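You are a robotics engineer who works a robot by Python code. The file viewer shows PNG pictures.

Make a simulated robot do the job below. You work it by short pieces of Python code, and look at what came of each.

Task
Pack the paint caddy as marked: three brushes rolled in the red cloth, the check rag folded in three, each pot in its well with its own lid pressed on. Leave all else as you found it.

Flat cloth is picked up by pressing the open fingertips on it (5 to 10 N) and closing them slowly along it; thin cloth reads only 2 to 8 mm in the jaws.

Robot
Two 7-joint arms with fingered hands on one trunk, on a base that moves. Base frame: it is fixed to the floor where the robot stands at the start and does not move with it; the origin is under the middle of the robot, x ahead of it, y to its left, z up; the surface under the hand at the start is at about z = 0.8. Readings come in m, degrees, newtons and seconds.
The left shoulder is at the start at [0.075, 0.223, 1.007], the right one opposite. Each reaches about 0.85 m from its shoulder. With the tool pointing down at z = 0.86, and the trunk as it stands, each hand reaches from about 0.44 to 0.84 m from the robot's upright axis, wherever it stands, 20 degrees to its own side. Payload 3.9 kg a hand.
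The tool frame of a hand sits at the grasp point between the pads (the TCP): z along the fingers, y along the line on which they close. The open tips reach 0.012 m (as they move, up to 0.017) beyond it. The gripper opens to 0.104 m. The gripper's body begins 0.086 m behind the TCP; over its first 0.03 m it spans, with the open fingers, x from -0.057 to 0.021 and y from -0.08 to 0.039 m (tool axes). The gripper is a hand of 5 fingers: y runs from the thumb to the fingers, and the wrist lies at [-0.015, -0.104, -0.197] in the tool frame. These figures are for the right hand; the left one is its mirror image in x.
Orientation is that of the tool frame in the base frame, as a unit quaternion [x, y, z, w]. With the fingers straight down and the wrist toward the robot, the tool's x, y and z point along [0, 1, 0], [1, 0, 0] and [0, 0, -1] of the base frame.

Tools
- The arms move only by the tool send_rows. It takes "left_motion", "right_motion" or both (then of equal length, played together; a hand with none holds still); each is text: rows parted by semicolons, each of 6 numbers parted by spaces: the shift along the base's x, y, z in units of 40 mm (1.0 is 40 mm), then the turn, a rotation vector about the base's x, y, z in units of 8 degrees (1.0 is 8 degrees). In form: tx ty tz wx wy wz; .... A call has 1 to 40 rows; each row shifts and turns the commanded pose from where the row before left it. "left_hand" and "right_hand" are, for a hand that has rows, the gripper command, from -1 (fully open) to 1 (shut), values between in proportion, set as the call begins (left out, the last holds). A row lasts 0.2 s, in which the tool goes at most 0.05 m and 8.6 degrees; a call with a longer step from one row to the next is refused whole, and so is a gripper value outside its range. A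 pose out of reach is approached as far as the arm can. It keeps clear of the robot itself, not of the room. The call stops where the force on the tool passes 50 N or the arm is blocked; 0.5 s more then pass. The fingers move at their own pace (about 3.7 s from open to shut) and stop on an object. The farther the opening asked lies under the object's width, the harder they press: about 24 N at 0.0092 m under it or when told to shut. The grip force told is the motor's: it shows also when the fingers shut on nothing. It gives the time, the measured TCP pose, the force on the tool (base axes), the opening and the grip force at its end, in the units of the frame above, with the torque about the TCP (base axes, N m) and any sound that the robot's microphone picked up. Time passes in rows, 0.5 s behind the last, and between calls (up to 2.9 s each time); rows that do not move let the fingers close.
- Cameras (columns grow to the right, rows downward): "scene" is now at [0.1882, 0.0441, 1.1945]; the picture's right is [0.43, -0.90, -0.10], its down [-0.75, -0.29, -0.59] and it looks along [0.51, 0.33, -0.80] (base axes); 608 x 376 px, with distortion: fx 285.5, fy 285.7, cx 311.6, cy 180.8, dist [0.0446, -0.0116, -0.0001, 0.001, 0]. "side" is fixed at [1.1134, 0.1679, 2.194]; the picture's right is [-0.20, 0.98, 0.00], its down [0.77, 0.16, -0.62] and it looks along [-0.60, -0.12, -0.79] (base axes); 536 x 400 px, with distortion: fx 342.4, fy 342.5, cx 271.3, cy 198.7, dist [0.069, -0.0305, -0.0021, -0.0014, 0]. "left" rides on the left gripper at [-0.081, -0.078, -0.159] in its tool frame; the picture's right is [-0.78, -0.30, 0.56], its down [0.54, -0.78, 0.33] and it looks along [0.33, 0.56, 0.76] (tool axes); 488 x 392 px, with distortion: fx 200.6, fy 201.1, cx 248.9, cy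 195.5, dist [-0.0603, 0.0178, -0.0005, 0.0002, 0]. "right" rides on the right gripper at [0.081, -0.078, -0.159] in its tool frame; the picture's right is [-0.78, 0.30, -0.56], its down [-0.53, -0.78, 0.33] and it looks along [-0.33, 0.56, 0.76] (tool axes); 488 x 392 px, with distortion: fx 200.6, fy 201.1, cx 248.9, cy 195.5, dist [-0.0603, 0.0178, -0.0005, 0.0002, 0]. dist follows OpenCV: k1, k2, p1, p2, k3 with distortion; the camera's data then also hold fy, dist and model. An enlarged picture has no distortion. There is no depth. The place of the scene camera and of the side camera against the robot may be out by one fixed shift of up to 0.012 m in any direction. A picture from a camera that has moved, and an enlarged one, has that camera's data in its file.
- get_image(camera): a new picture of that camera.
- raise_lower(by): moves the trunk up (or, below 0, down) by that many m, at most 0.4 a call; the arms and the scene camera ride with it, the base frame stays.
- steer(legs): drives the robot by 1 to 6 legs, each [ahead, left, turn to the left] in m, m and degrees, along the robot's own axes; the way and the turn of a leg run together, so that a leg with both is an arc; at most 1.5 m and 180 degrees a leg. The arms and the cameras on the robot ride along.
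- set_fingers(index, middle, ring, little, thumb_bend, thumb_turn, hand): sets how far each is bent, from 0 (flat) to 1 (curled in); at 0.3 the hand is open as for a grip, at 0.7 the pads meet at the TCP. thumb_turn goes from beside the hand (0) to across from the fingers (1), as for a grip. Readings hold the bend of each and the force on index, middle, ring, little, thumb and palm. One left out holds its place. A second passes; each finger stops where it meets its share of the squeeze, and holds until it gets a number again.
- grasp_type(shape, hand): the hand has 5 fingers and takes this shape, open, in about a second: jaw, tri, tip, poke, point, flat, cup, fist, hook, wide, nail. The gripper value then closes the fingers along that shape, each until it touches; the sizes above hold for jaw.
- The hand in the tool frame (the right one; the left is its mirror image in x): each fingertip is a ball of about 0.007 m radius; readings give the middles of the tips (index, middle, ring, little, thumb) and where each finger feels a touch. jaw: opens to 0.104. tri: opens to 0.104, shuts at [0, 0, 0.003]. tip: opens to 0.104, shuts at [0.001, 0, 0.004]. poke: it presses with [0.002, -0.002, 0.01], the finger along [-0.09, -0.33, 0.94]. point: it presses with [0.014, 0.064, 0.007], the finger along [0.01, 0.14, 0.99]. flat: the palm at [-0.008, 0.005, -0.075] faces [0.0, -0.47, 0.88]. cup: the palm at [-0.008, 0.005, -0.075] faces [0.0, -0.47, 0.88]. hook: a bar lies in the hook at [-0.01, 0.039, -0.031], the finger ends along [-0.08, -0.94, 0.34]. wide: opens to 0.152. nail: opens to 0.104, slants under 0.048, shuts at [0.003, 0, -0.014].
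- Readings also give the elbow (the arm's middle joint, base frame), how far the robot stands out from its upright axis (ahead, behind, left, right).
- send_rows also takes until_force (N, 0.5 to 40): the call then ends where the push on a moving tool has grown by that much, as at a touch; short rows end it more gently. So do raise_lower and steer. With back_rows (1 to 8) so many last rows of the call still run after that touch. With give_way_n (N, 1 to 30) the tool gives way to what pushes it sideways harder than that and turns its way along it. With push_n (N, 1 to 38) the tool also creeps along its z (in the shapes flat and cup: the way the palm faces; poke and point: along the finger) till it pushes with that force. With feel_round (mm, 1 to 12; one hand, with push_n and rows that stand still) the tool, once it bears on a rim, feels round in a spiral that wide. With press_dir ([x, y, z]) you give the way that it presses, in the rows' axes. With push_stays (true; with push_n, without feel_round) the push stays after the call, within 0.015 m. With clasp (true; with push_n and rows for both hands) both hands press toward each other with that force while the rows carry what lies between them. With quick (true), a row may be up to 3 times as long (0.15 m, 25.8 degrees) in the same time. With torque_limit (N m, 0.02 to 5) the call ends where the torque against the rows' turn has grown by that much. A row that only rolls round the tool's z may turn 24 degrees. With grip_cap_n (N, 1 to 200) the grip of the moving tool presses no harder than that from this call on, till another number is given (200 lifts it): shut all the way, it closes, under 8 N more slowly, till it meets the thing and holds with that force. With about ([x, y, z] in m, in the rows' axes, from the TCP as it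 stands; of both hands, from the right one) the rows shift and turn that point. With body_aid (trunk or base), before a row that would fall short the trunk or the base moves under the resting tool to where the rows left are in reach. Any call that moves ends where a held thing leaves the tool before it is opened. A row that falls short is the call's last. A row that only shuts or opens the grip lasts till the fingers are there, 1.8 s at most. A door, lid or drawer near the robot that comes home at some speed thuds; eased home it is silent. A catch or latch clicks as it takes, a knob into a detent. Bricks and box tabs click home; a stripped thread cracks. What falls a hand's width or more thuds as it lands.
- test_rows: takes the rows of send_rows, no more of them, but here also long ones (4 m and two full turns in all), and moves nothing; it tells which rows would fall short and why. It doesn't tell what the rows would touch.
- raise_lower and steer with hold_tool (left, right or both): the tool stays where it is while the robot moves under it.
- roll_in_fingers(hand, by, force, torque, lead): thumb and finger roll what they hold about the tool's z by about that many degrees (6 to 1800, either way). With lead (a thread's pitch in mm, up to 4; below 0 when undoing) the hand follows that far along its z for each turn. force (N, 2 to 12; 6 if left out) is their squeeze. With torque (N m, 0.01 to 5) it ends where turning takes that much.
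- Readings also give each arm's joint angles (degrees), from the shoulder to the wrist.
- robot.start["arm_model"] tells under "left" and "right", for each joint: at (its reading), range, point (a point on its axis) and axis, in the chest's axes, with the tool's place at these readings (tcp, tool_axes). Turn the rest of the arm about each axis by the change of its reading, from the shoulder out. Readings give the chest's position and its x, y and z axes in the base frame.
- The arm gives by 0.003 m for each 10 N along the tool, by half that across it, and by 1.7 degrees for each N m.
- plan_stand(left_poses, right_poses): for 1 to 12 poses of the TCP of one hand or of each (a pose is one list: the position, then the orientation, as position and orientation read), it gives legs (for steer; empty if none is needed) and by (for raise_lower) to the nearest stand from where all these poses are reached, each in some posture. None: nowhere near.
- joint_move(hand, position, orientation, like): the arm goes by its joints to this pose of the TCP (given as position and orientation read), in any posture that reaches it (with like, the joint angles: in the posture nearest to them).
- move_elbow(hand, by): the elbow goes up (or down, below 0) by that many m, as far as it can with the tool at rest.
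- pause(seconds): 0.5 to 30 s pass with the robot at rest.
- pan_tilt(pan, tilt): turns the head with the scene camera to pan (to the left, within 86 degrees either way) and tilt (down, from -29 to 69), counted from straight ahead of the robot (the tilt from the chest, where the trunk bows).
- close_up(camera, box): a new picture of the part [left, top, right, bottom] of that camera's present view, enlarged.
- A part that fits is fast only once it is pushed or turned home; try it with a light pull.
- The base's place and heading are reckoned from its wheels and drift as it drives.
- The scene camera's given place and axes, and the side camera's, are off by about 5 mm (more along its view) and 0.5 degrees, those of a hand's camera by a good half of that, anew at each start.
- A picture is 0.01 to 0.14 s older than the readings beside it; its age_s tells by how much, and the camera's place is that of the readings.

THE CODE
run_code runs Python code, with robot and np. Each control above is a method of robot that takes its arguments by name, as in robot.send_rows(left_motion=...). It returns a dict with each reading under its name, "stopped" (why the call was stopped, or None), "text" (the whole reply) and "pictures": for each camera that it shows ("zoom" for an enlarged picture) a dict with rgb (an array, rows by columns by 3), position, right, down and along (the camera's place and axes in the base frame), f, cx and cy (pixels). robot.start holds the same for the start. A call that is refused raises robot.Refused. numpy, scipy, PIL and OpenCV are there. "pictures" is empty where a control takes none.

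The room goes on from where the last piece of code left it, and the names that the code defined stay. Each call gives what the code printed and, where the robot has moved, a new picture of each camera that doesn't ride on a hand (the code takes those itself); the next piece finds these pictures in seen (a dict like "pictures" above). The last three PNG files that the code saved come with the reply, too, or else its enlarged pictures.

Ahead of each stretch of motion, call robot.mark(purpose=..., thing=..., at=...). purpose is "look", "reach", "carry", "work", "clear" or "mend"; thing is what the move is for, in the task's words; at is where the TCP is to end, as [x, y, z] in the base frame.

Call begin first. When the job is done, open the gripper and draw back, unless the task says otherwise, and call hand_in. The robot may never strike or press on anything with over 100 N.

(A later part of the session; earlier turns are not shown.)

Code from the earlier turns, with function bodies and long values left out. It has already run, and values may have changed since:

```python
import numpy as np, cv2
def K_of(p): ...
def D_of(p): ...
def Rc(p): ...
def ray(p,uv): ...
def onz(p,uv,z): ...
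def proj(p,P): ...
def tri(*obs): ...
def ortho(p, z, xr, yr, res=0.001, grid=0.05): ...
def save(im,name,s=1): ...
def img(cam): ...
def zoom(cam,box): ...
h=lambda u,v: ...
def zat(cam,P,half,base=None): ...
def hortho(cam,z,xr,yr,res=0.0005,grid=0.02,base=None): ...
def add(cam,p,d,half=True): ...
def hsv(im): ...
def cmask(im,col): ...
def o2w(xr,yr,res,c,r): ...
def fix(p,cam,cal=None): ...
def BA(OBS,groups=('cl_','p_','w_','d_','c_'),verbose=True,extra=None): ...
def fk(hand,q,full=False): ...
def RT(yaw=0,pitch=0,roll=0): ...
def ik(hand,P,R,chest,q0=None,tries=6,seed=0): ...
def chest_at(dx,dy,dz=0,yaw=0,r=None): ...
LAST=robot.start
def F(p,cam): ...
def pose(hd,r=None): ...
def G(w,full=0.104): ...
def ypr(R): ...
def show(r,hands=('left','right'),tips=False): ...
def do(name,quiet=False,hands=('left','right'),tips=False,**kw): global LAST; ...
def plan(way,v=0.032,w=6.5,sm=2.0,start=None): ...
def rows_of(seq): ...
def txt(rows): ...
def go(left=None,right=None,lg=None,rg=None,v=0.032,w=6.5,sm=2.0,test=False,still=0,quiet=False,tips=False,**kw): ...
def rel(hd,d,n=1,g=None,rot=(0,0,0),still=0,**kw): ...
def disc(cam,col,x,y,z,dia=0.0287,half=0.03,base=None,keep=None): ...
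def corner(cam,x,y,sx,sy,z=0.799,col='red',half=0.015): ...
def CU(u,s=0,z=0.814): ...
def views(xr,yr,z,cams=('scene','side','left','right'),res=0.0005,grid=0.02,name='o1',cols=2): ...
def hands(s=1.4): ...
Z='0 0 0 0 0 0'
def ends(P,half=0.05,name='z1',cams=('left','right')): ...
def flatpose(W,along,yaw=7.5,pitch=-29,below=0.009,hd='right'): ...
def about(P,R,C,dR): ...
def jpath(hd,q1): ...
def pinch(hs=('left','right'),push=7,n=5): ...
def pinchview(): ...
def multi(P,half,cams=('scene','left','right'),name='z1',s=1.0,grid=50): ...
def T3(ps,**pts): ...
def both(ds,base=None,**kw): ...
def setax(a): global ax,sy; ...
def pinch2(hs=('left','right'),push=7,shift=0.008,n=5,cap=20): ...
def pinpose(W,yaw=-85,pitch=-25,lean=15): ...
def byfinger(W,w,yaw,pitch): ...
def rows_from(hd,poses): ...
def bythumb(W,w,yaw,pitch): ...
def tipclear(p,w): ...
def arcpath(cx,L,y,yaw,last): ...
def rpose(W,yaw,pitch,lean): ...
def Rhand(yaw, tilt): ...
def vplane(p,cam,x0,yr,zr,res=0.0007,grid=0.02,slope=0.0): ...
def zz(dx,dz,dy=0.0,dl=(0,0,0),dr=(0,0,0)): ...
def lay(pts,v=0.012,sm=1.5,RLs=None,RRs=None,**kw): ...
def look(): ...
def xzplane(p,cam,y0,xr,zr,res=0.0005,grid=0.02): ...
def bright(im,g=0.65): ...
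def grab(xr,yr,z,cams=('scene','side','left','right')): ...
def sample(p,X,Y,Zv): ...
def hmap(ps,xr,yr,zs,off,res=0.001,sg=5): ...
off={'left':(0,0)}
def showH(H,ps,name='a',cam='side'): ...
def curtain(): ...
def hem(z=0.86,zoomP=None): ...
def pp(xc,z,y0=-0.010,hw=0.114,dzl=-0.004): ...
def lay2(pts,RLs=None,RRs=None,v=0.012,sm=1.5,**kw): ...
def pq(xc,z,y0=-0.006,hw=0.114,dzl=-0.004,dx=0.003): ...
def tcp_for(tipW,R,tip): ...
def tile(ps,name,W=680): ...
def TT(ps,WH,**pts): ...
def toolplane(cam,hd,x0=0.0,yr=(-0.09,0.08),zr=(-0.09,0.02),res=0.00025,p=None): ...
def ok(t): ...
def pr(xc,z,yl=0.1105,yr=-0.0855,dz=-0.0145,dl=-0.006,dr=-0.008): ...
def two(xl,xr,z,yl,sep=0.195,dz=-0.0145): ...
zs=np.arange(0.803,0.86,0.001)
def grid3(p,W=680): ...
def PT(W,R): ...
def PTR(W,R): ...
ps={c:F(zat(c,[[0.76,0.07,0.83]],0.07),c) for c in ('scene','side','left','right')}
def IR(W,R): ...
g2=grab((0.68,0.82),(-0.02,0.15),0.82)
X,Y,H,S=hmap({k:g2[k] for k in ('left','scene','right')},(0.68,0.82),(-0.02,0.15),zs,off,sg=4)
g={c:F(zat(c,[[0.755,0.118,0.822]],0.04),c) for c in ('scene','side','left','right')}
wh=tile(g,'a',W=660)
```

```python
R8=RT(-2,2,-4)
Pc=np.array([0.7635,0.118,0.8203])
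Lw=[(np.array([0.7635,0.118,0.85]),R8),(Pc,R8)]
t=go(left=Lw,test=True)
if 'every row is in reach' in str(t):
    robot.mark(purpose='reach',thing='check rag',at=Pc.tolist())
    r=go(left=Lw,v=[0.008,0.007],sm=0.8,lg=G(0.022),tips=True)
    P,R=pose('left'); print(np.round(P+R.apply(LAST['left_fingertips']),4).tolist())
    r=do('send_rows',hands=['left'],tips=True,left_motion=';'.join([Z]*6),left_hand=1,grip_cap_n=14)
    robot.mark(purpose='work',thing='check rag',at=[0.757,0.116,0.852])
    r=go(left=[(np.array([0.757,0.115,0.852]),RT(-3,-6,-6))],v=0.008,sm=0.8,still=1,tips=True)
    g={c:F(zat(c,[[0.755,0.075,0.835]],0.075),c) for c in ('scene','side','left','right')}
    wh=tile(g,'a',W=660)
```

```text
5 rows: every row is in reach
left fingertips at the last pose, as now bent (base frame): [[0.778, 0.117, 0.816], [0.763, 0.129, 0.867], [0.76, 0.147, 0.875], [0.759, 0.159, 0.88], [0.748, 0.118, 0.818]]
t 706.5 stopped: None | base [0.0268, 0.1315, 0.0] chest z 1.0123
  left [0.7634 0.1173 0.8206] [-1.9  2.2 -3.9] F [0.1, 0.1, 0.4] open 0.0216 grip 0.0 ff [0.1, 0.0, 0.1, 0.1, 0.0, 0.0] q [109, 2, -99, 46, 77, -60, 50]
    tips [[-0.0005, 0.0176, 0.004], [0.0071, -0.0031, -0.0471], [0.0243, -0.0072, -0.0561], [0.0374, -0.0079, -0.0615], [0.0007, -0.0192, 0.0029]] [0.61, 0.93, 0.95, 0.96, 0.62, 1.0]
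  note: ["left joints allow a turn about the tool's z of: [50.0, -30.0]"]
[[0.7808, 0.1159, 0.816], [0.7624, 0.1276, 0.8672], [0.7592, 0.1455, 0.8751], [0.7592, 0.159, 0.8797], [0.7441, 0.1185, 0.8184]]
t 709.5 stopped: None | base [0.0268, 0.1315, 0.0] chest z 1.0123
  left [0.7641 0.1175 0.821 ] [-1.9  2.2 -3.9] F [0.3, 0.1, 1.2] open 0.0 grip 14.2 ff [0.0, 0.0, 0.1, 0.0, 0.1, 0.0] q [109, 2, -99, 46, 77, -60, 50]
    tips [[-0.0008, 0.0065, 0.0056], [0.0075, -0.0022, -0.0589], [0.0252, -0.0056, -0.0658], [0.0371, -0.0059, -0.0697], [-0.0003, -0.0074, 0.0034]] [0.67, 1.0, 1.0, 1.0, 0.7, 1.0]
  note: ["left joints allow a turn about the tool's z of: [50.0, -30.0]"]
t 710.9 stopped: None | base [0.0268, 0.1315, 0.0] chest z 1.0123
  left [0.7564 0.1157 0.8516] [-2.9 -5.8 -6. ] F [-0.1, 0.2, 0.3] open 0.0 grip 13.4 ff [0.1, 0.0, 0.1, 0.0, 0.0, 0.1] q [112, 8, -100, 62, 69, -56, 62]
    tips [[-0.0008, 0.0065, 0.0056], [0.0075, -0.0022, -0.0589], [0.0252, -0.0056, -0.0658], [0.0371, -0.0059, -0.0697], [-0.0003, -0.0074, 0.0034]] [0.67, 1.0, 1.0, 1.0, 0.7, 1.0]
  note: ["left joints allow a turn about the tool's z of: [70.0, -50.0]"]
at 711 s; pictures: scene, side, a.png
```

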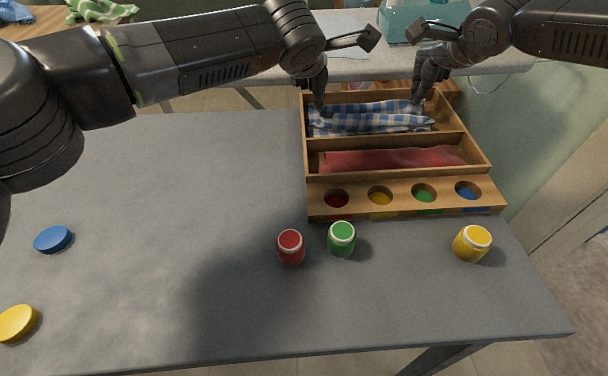

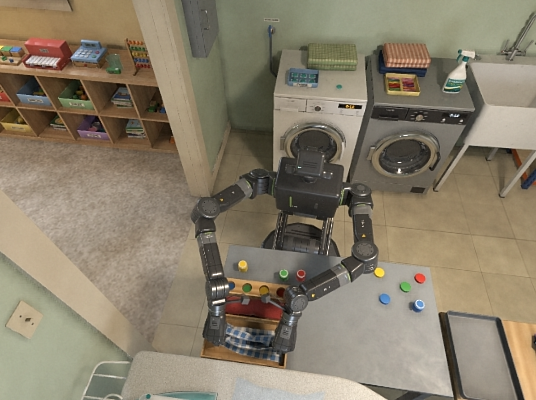

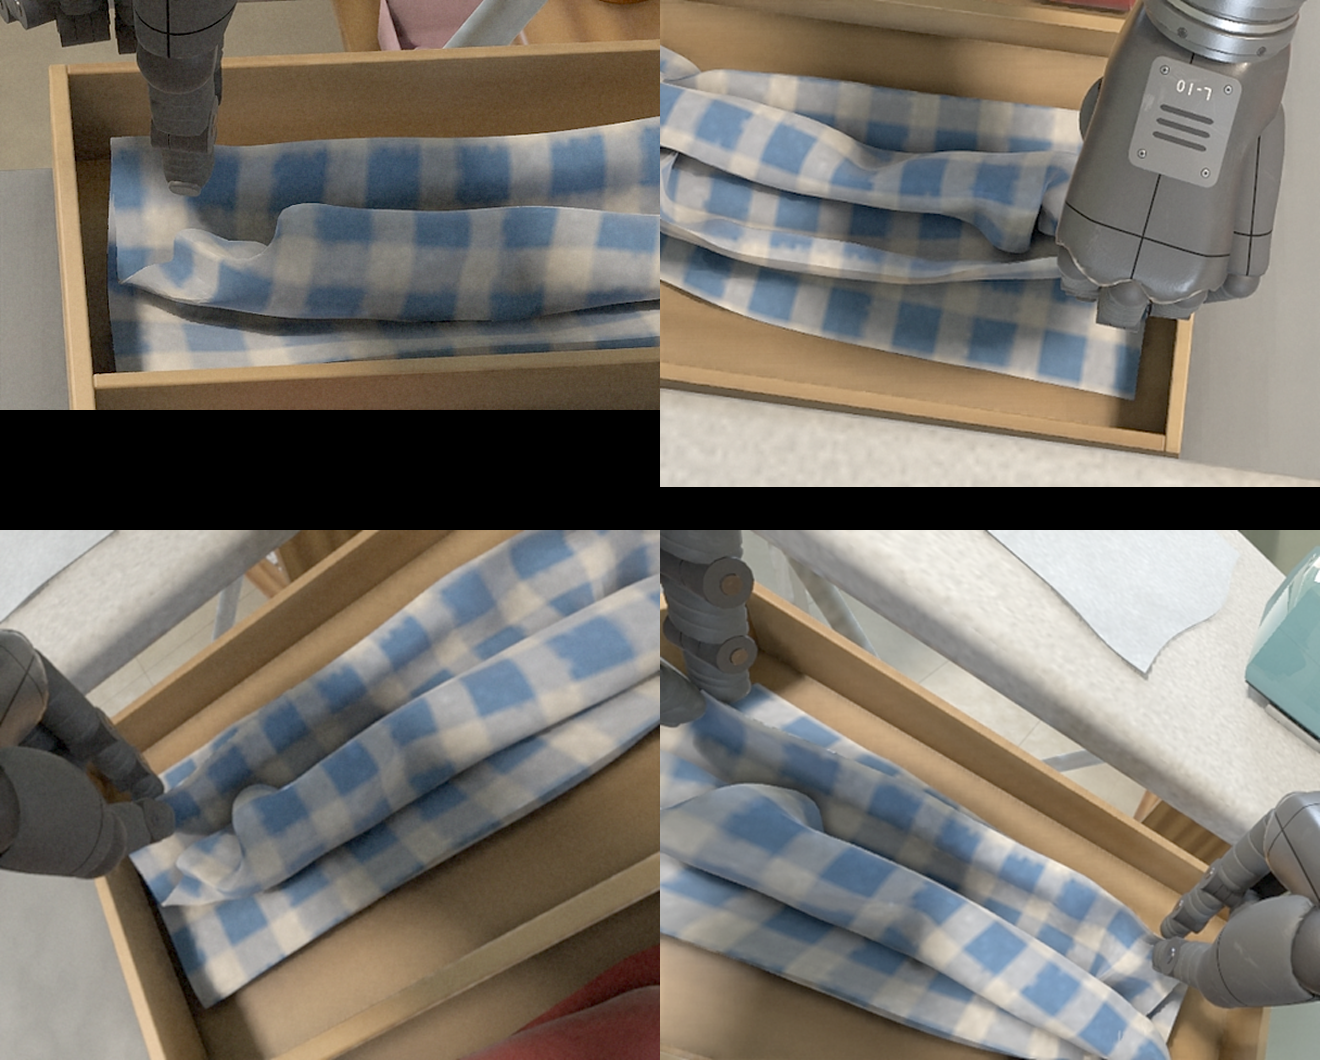

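```python
RLh=RT(-4,-16,-10); RRh=RT(3,-16,6)
Lw=[(np.array([0.742,0.112,0.885]),RT(-4,-12,-8)),(np.array([0.722,0.109,0.915]),RLh),(np.array([0.718,0.108,0.942]),RLh)]
Rw=[(np.array([0.752,-0.088,0.885]),RT(3,-12,5)),(np.array([0.728,-0.092,0.915]),RRh),(np.array([0.722,-0.093,0.942]),RRh)]
t=go(left=Lw,right=Rw,v=0.012,test=True)
if 'every row is in reach' in str(t):
    robot.mark(purpose='work',thing='check rag',at=[0.72,0.008,0.942])
    r=go(left=Lw,right=Rw,v=0.012,sm=1.2,still=2)
    ps={c:F(zat(c,[[0.68,0.14,0.83],[0.81,-0.14,0.83],[0.68,-0.14,0.83],[0.81,0.14,0.83],[0.72,0,0.94]],0.02),c) for c in ('scene','side','left','right')}
    wh=tile(ps,'a')
```

```text
11 rows: every row is in reach
left fingertips at the last pose, as now bent (base frame): [[0.725, 0.105, 0.939], [0.702, 0.127, 0.996], [0.699, 0.145, 0.998], [0.698, 0.158, 1.001], [0.712, 0.107, 0.936]]
right fingertips at the last pose, as now bent (base frame): [[0.728, -0.09, 0.939], [0.705, -0.109, 0.997], [0.702, -0.126, 1.002], [0.7, -0.138, 1.004], [0.714, -0.093, 0.936]]
t 713.4 stopped: None | base [0.0268, 0.1315, 0.0] chest z 1.0131
  left [0.7185 0.1075 0.9421] [ -4.2 -16.2 -10.1] F [-0.2, 0.5, -0.1] open 0.0 grip 14.4 ff [0.1, 0.0, 0.0, 0.1, 0.1, 0.0] q [121, 17, -100, 81, 61, -57, 76]
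  right [ 0.722  -0.0928  0.942 ] [  2.8 -16.3   6. ] F [-0.3, 0.0, 0.0] open 0.0 grip 13.7 ff [0.0, 0.0, 0.0, 0.0, 0.0, 0.0] q [137, 44, -122, 90, 75, -40, 57]
  note: ["left joints allow a turn about the tool's z of: [100.0, -80.0]", "right joints allow a turn about the tool's z of: [130.0, -100.0]"]
at 713 s; pictures: scene, side, a.png
```

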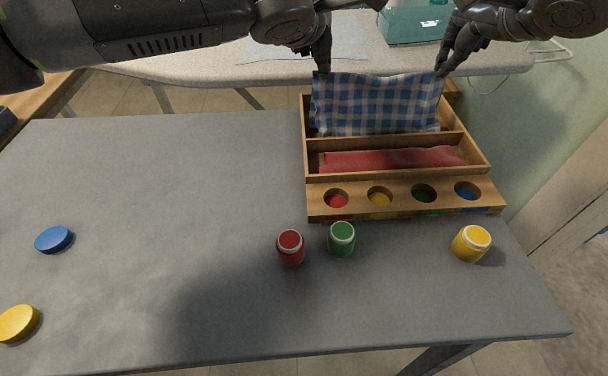

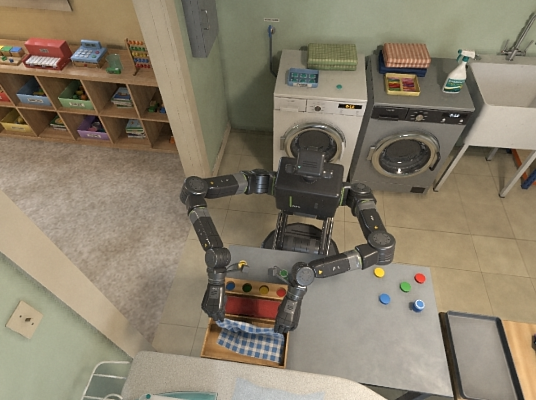

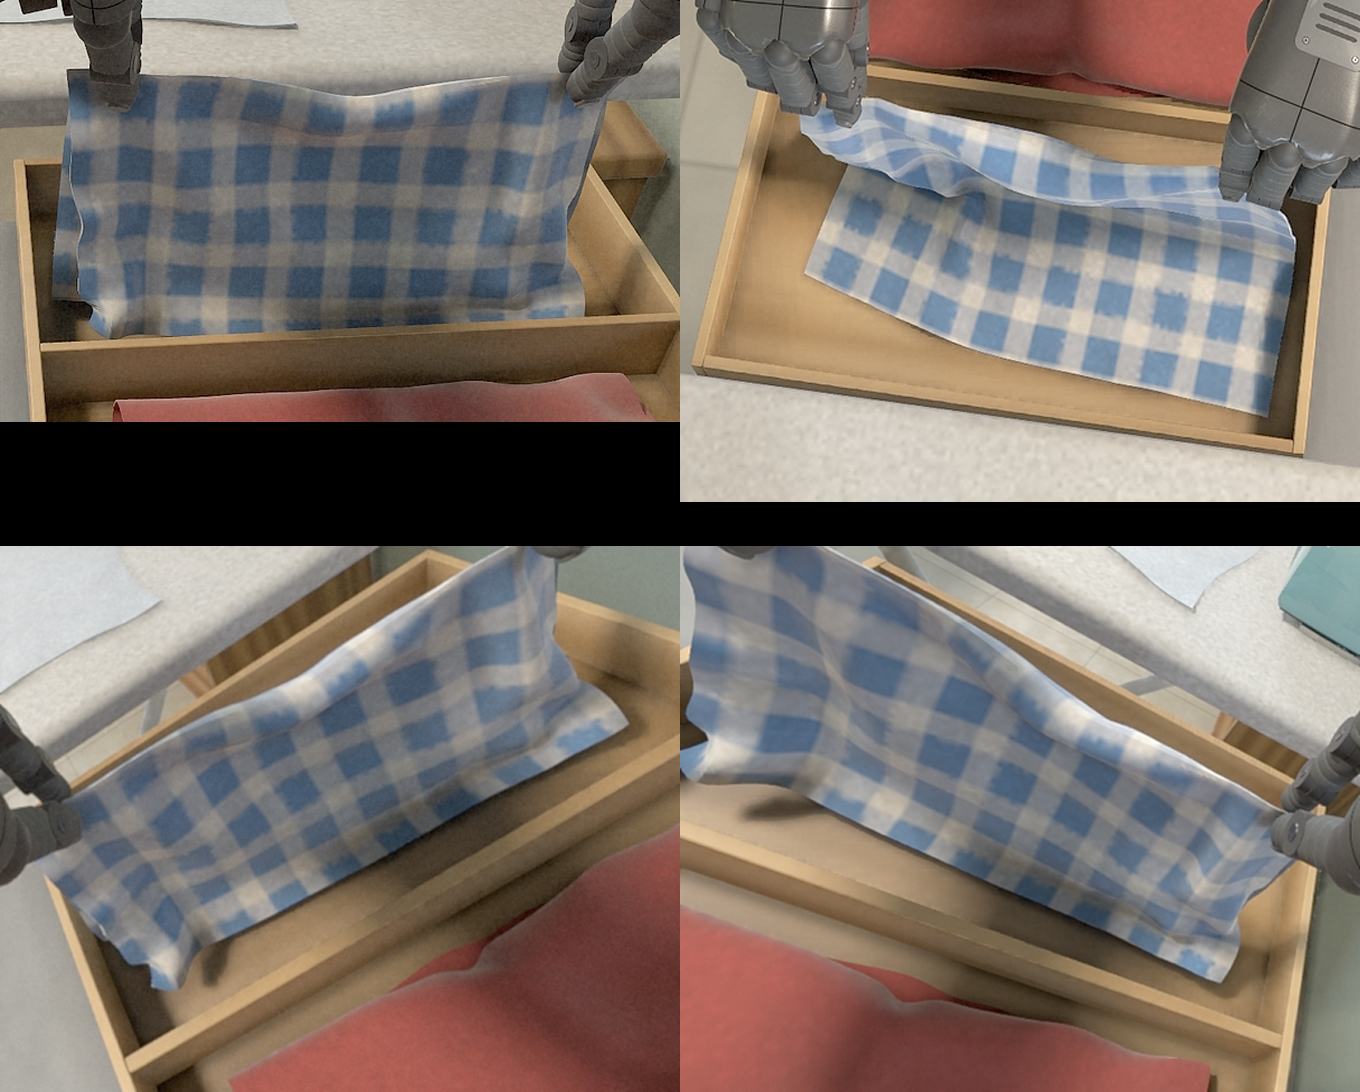

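```python
TT(ps,wh,footR=[(628,727),(1222,982)],footL=[(166,990),(694,783)],topL=[(68,70),(47,875)],hemR=[(805,273),(805,273)][:1]+[(805,273)][:0]+[(805,273)][:0] if False else [(585,300),(628,727)])
z=zat('scene',[[0.71,0.0,0.88]],0.14)
save(np.hstack([vplane(z,'scene',0.712,(-0.14,0.15),(0.79,0.97),res=0.0004)]),'b')
views((0.65,0.85),(-0.17,0.17),0.807,cams=('side',),cols=1,res=0.00035)
```

```text
footR (array([ 0.7017, -0.1287,  0.8094]), [0.0008, 0.0008])
footL (array([0.6879, 0.1209, 0.8047]), [0.0013, 0.0013])
topL (array([0.691 , 0.124 , 0.9484]), [0.0087, 0.0087])
hemR (array([ 0.6914, -0.1144,  0.8345]), [0.0029, 0.0029])
at 713 s; pictures: b.png, o1.png
```

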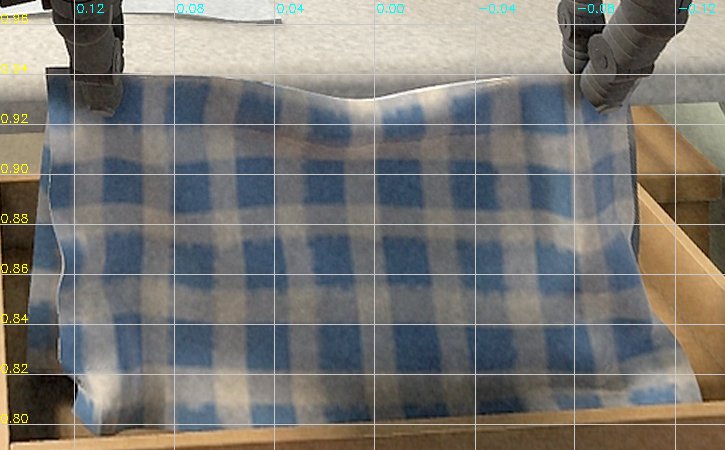

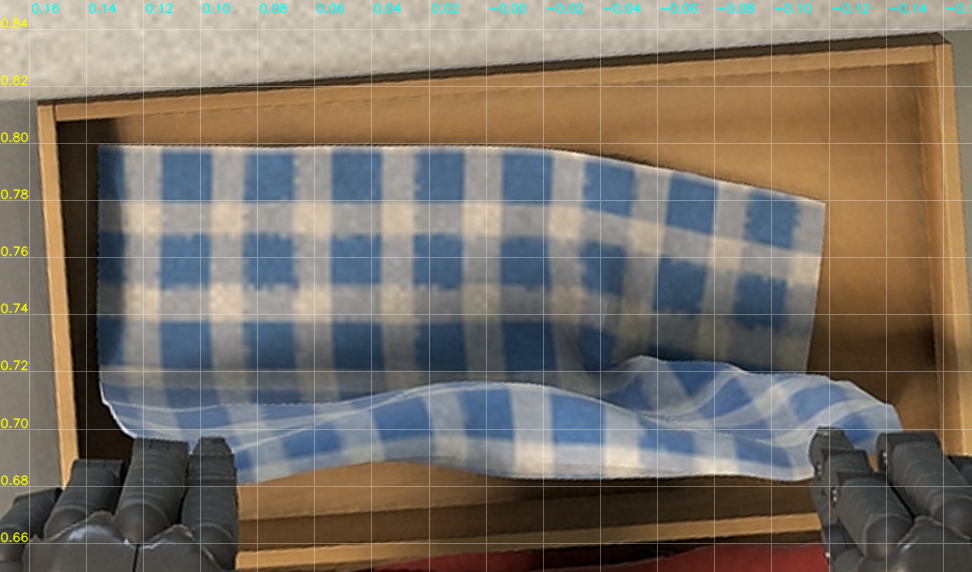

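```python
print(pose('left'),pose('right'))
```

```text
(array([0.7185, 0.1075, 0.9421]), Rotation.from_matrix(array([[ 0.12135241,  0.95759761,  0.26130519],
                            [ 0.97833625, -0.07090601, -0.1945007 ],
                            [-0.1677253 ,  0.27924746, -0.94545707]]))) (array([ 0.722 , -0.0928,  0.942 ]), Rotation.from_matrix(array([[-0.07835123,  0.95874877,  0.27324328],
                            [ 0.99188663,  0.04744657,  0.11793957],
                            [ 0.10010996,  0.28026706, -0.95468758]])))
at 713 s; pictures: none, as the robot has not moved
```

```python
curtain()
```

```text
at 713 s; pictures: h.png, a.png, b.png
```

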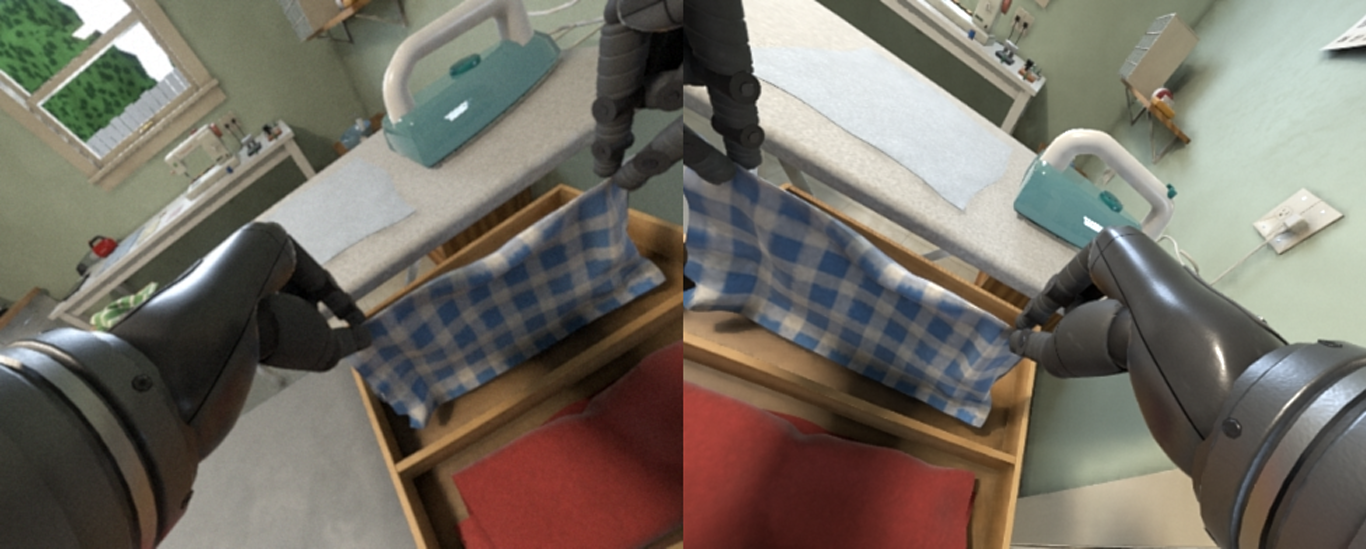

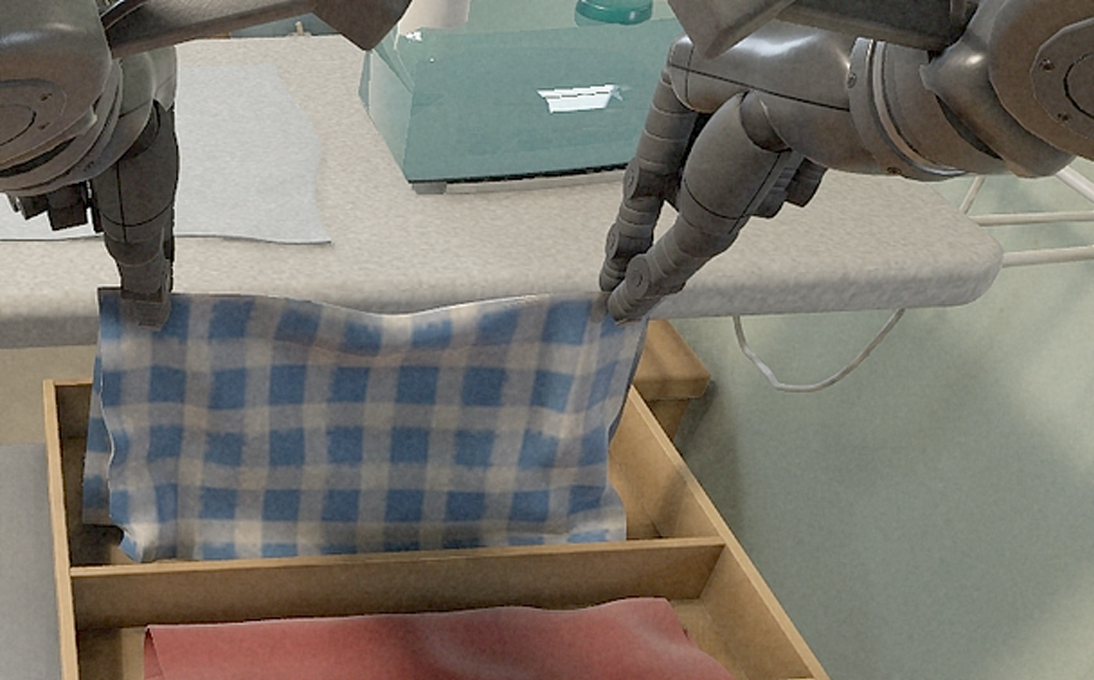

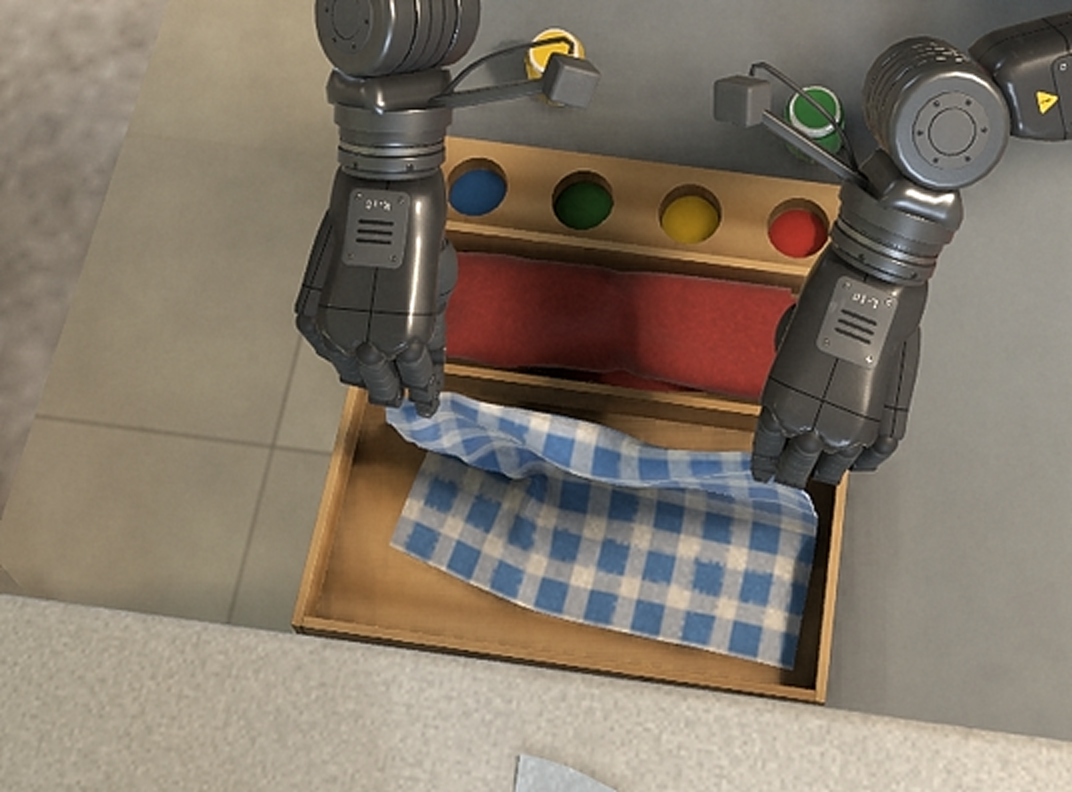

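```python
PL=[(np.array([0.745,0.107,0.985]),RLh),(np.array([0.785,0.106,1.022]),RLh)]
PR=[(np.array([0.754,-0.0945,0.985]),RRh),(np.array([0.799,-0.0965,1.022]),RRh)]
t=go(left=PL,right=PR,v=0.014,test=True)
if 'every row is in reach' in str(t):
    robot.mark(purpose='work',thing='check rag',at=[0.785,0.106,1.022])
    go(left=PL,right=PR,v=0.014,sm=1.5,still=3)
    curtain()
```

```text
10 rows: every row is in reach
left fingertips at the last pose, as now bent (base frame): [[0.791, 0.104, 1.019], [0.768, 0.126, 1.076], [0.766, 0.144, 1.078], [0.765, 0.156, 1.081], [0.777, 0.106, 1.016]]
right fingertips at the last pose, as now bent (base frame): [[0.805, -0.094, 1.02], [0.782, -0.112, 1.077], [0.78, -0.129, 1.082], [0.778, -0.142, 1.084], [0.792, -0.096, 1.016]]
t 716.1 stopped: None | base [0.0268, 0.1315, 0.0] chest z 1.0127
  left [0.7848 0.106  1.0218] [ -3.9 -16.1  -9.9] F [-0.2, 0.5, 0.1] open 0.0 grip 13.9 ff [0.0, 0.0, 0.0, 0.1, 0.0, 0.0] q [123, 6, -93, 51, 74, -57, 52]
  right [ 0.7992 -0.0968  1.0221] [  3.1 -16.    6.1] F [-0.3, 0.2, 0.0] open 0.0 grip 13.4 ff [0.0, 0.0, 0.0, 0.1, 0.0, 0.0] q [133, 31, -114, 58, 98, -46, 28]
  note: ["left joints allow a turn about the tool's z of: [50.0, -40.0]", "right joints allow a turn about the tool's z of: [70.0, -40.0]"]
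at 718 s; pictures: scene, side, h.png, a.png, b.png
```

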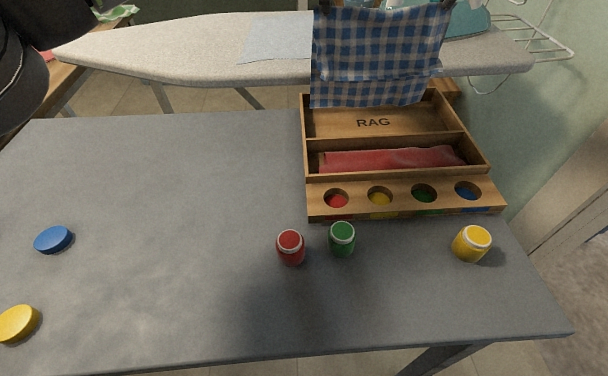

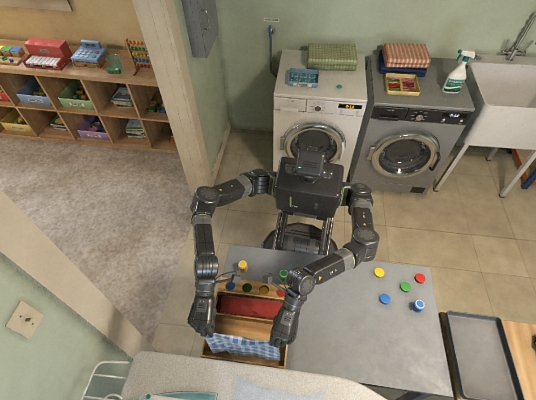

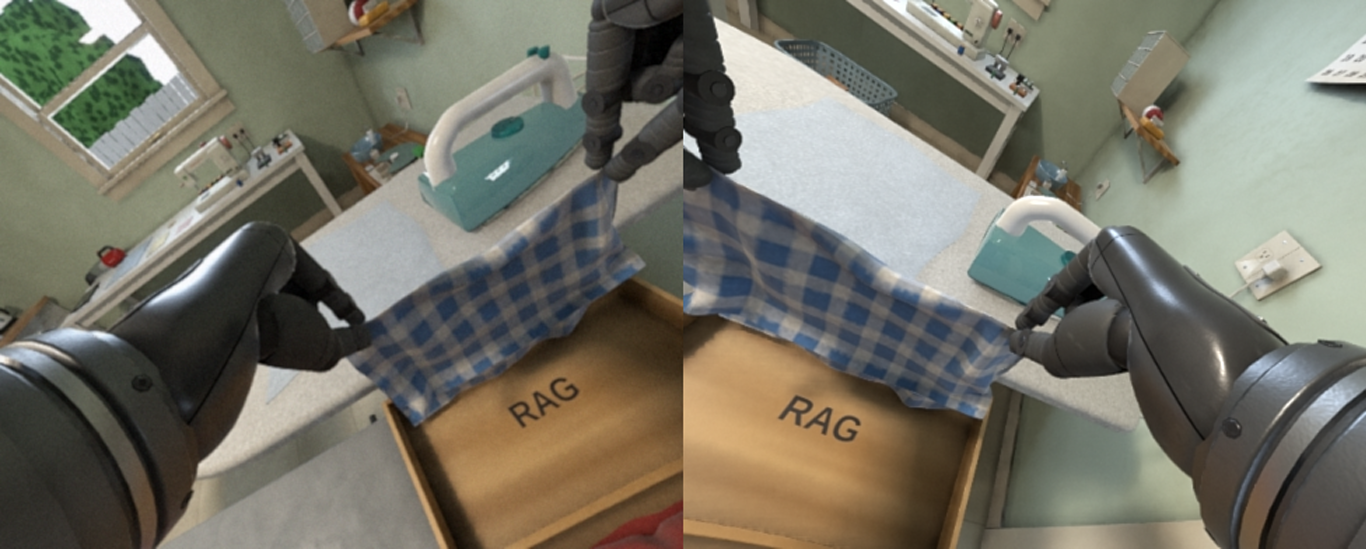

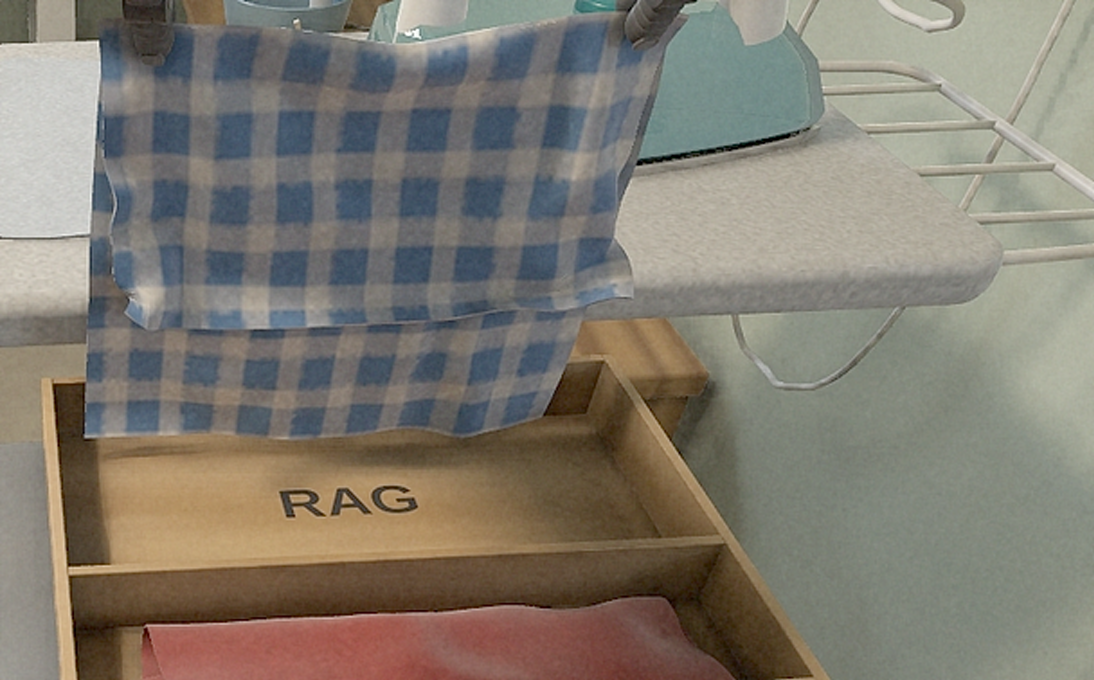

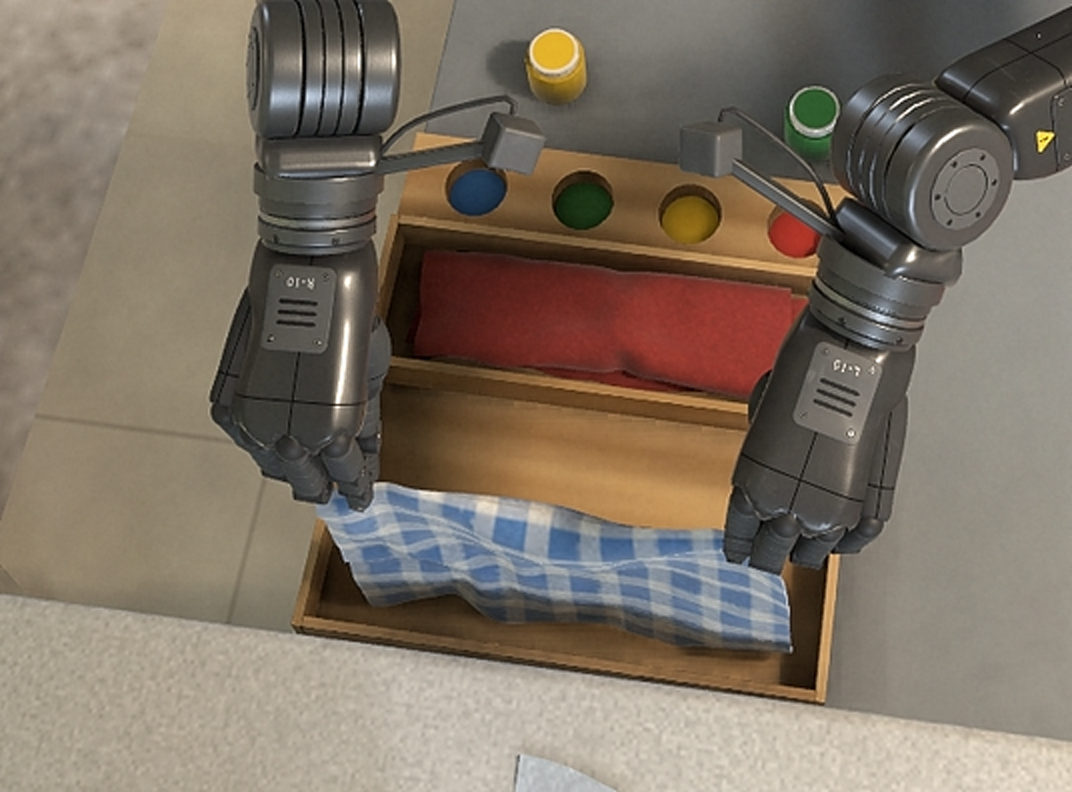

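```python
ps={c:F(zat(c,[[0.76,0.15,0.81],[0.82,-0.14,0.81],[0.76,0.15,0.92],[0.78,-0.14,0.92]],0.02),c) for c in ('scene','side')}
wh=tile(ps,'a',W=800)
print(wh)
```

```text
(800, 591)
at 718 s; pictures: a.png
```

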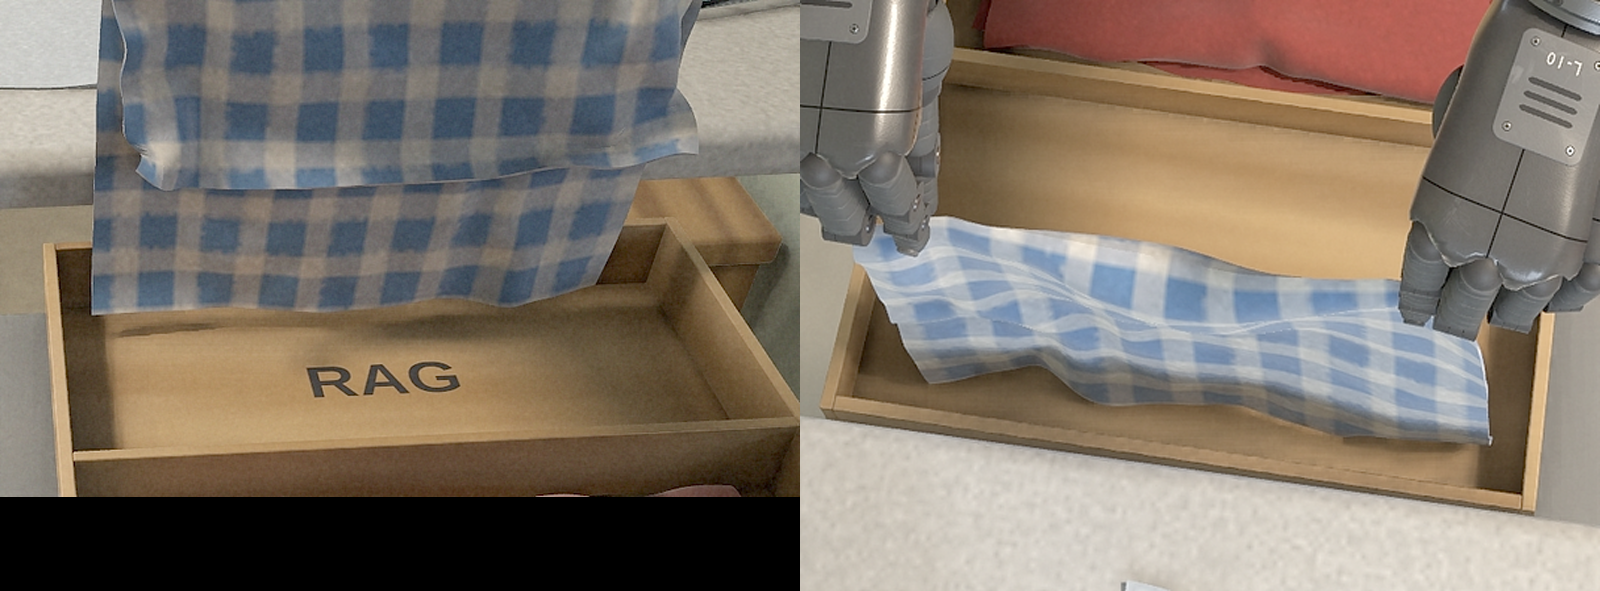

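```python
TT(ps,wh,hemL=[(92,314),(1490,444)],hemR=[(595,286),(929,383)],hemW=[(525,306),(1035,366)],hemM=[(450,297),(1100,403)],cornerFL=[(44,244),(1535,497)],cornerFR=[(668,218),(822,404)])
```

```text
hemL (array([0.7915, 0.1354, 0.813 ]), [0.002, 0.002])
hemR (array([ 0.8167, -0.1157,  0.8114]), [0.0012, 0.0012])
hemW (array([ 0.7995, -0.0741,  0.8112]), [0.0016, 0.0016])
hemM (array([ 0.8089, -0.0403,  0.8104]), [0.0004, 0.0004])
cornerFL (array([0.8141, 0.1587, 0.8376]), [0.0019, 0.0019])
cornerFR (array([ 0.84  , -0.1527,  0.8353]), [0.0025, 0.0025])
at 718 s; pictures: none, as the robot has not moved
```

```python
def pq(xc,z,yl=0.105,sep=0.2025,d=0.007): return np.array([xc-d,yl,z]),np.array([xc+d,yl-sep,z])
pts=[pq(0.787,1.010),pq(0.767,1.0),pq(0.734,0.974),pq(0.710,0.947)]
robot.mark(purpose='work',thing='check rag',at=list(pts[-1][0]))
lay2(pts,[RLh]*4,[RRh]*4,v=0.010)
curtain()
```

```text
t 720.7 stopped: None | base [0.0268, 0.1315, 0.0] chest z 1.0135
  left [0.7032 0.1046 0.9474] [ -3.9 -16.1  -9.9] F [-0.2, 0.3, 0.3] open 0.0 grip 14.2 ff [0.1, 0.1, 0.1, 0.1, 0.0, 0.1] q [122, 17, -99, 84, 60, -59, 78]
  right [ 0.7165 -0.0972  0.947 ] [  3.  -16.    6.2] F [-0.3, 0.1, 0.4] open 0.0 grip 14.0 ff [0.1, 0.1, 0.0, 0.0, 0.1, 0.1] q [138, 45, -123, 91, 77, -40, 56]
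  note: ["left joints allow a turn about the tool's z of: [110.0, -90.0]", "right joints allow a turn about the tool's z of: [130.0, -100.0]"]
at 721 s; pictures: scene, side, h.png, a.png, b.png
```

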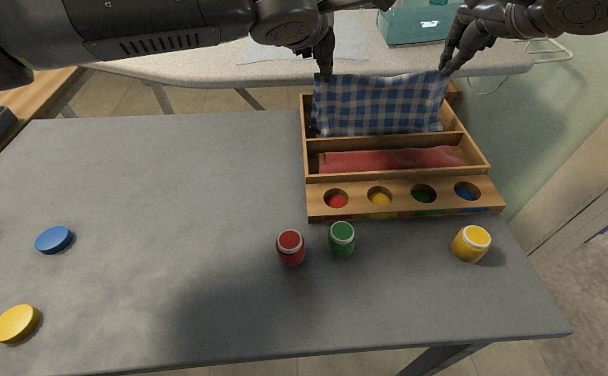

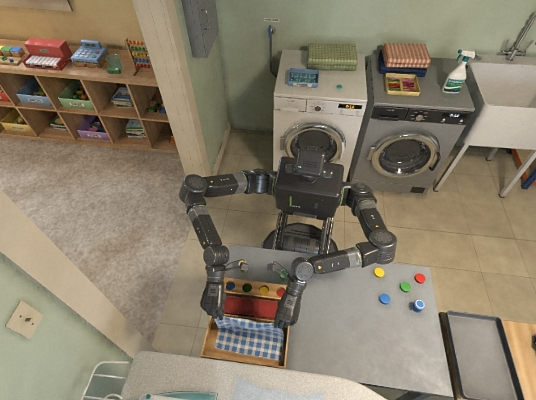

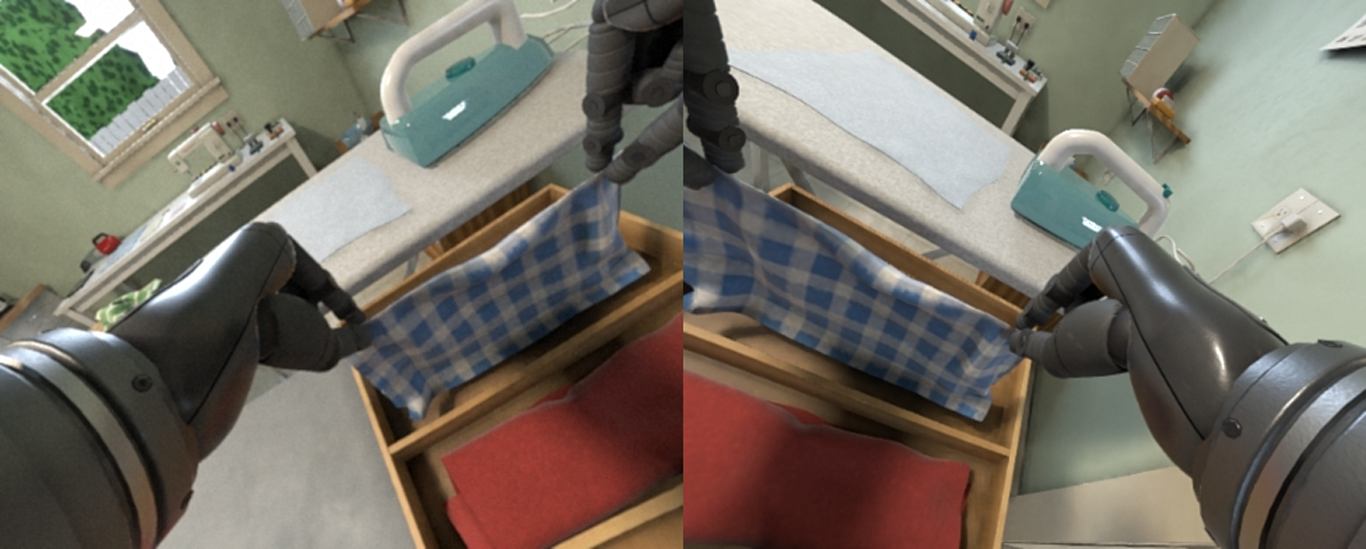

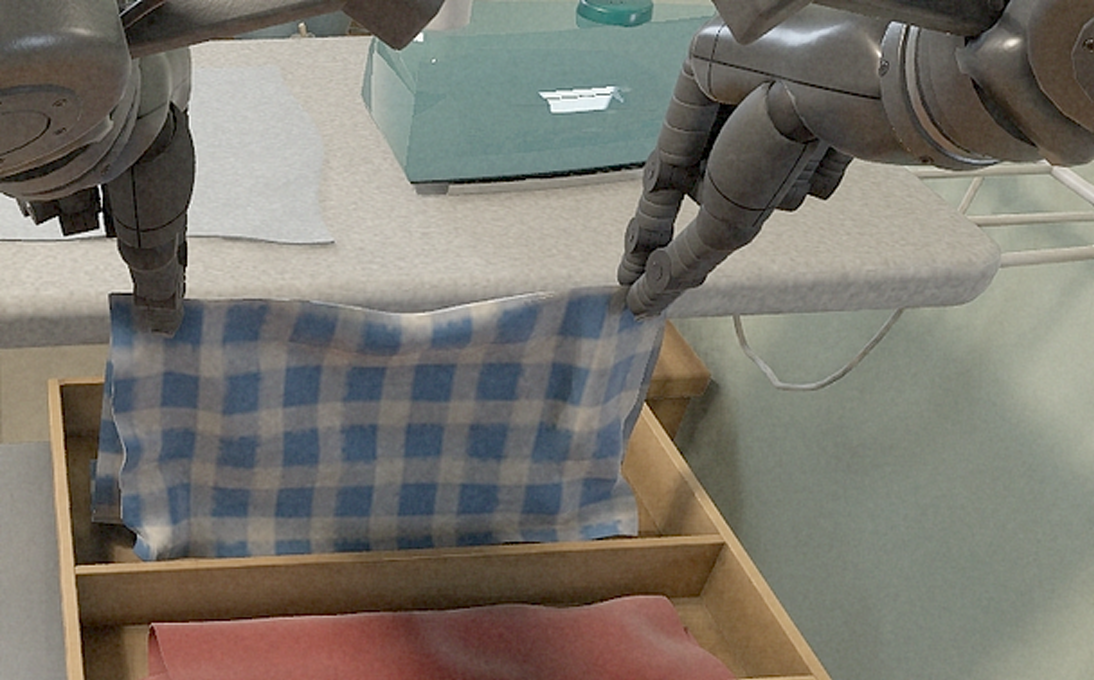

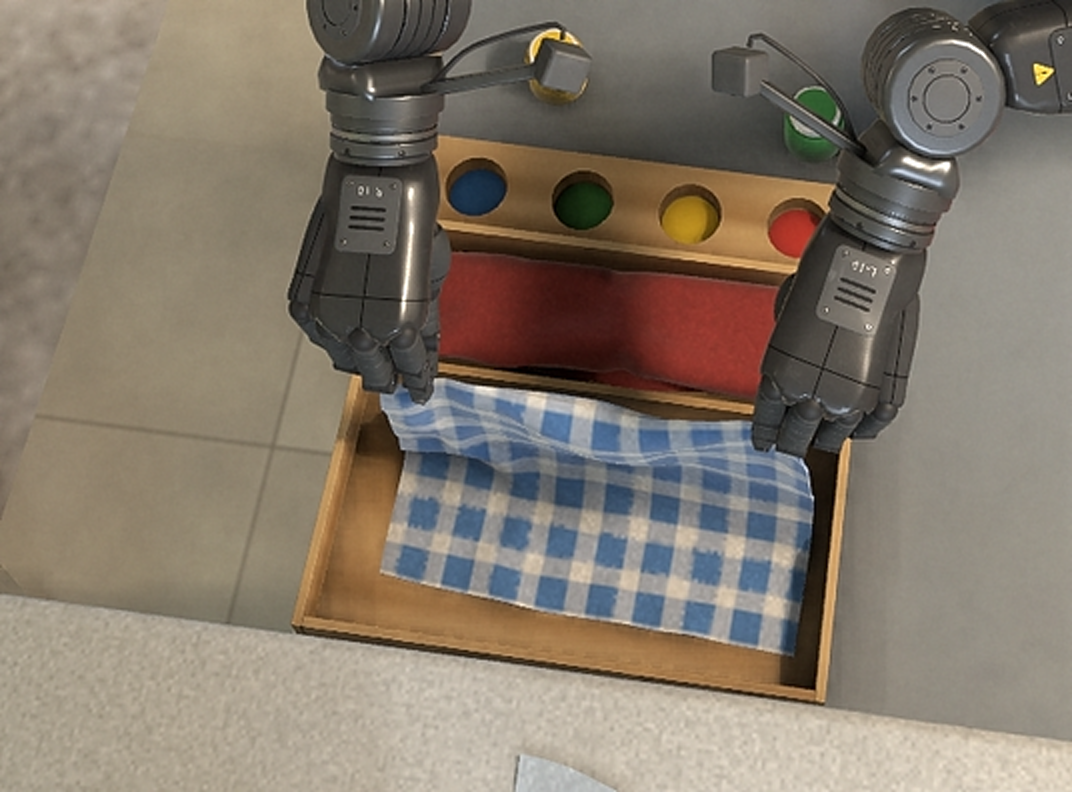

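```python
ps={c:F(zat(c,[[0.66,0.15,0.81],[0.82,-0.14,0.81],[0.82,0.15,0.81],[0.67,-0.14,0.81],[0.70,0.12,0.86],[0.7,-0.12,0.86]],0.01),c) for c in ('scene','side','left','right')}
wh=tile(ps,'a',W=800)
print(wh)
save(ortho(ps['side'],0.807,(0.65,0.86),(-0.17,0.17),0.0004,0.02),'b')
```

```text
(800, 642)
at 721 s; pictures: a.png, b.png
```

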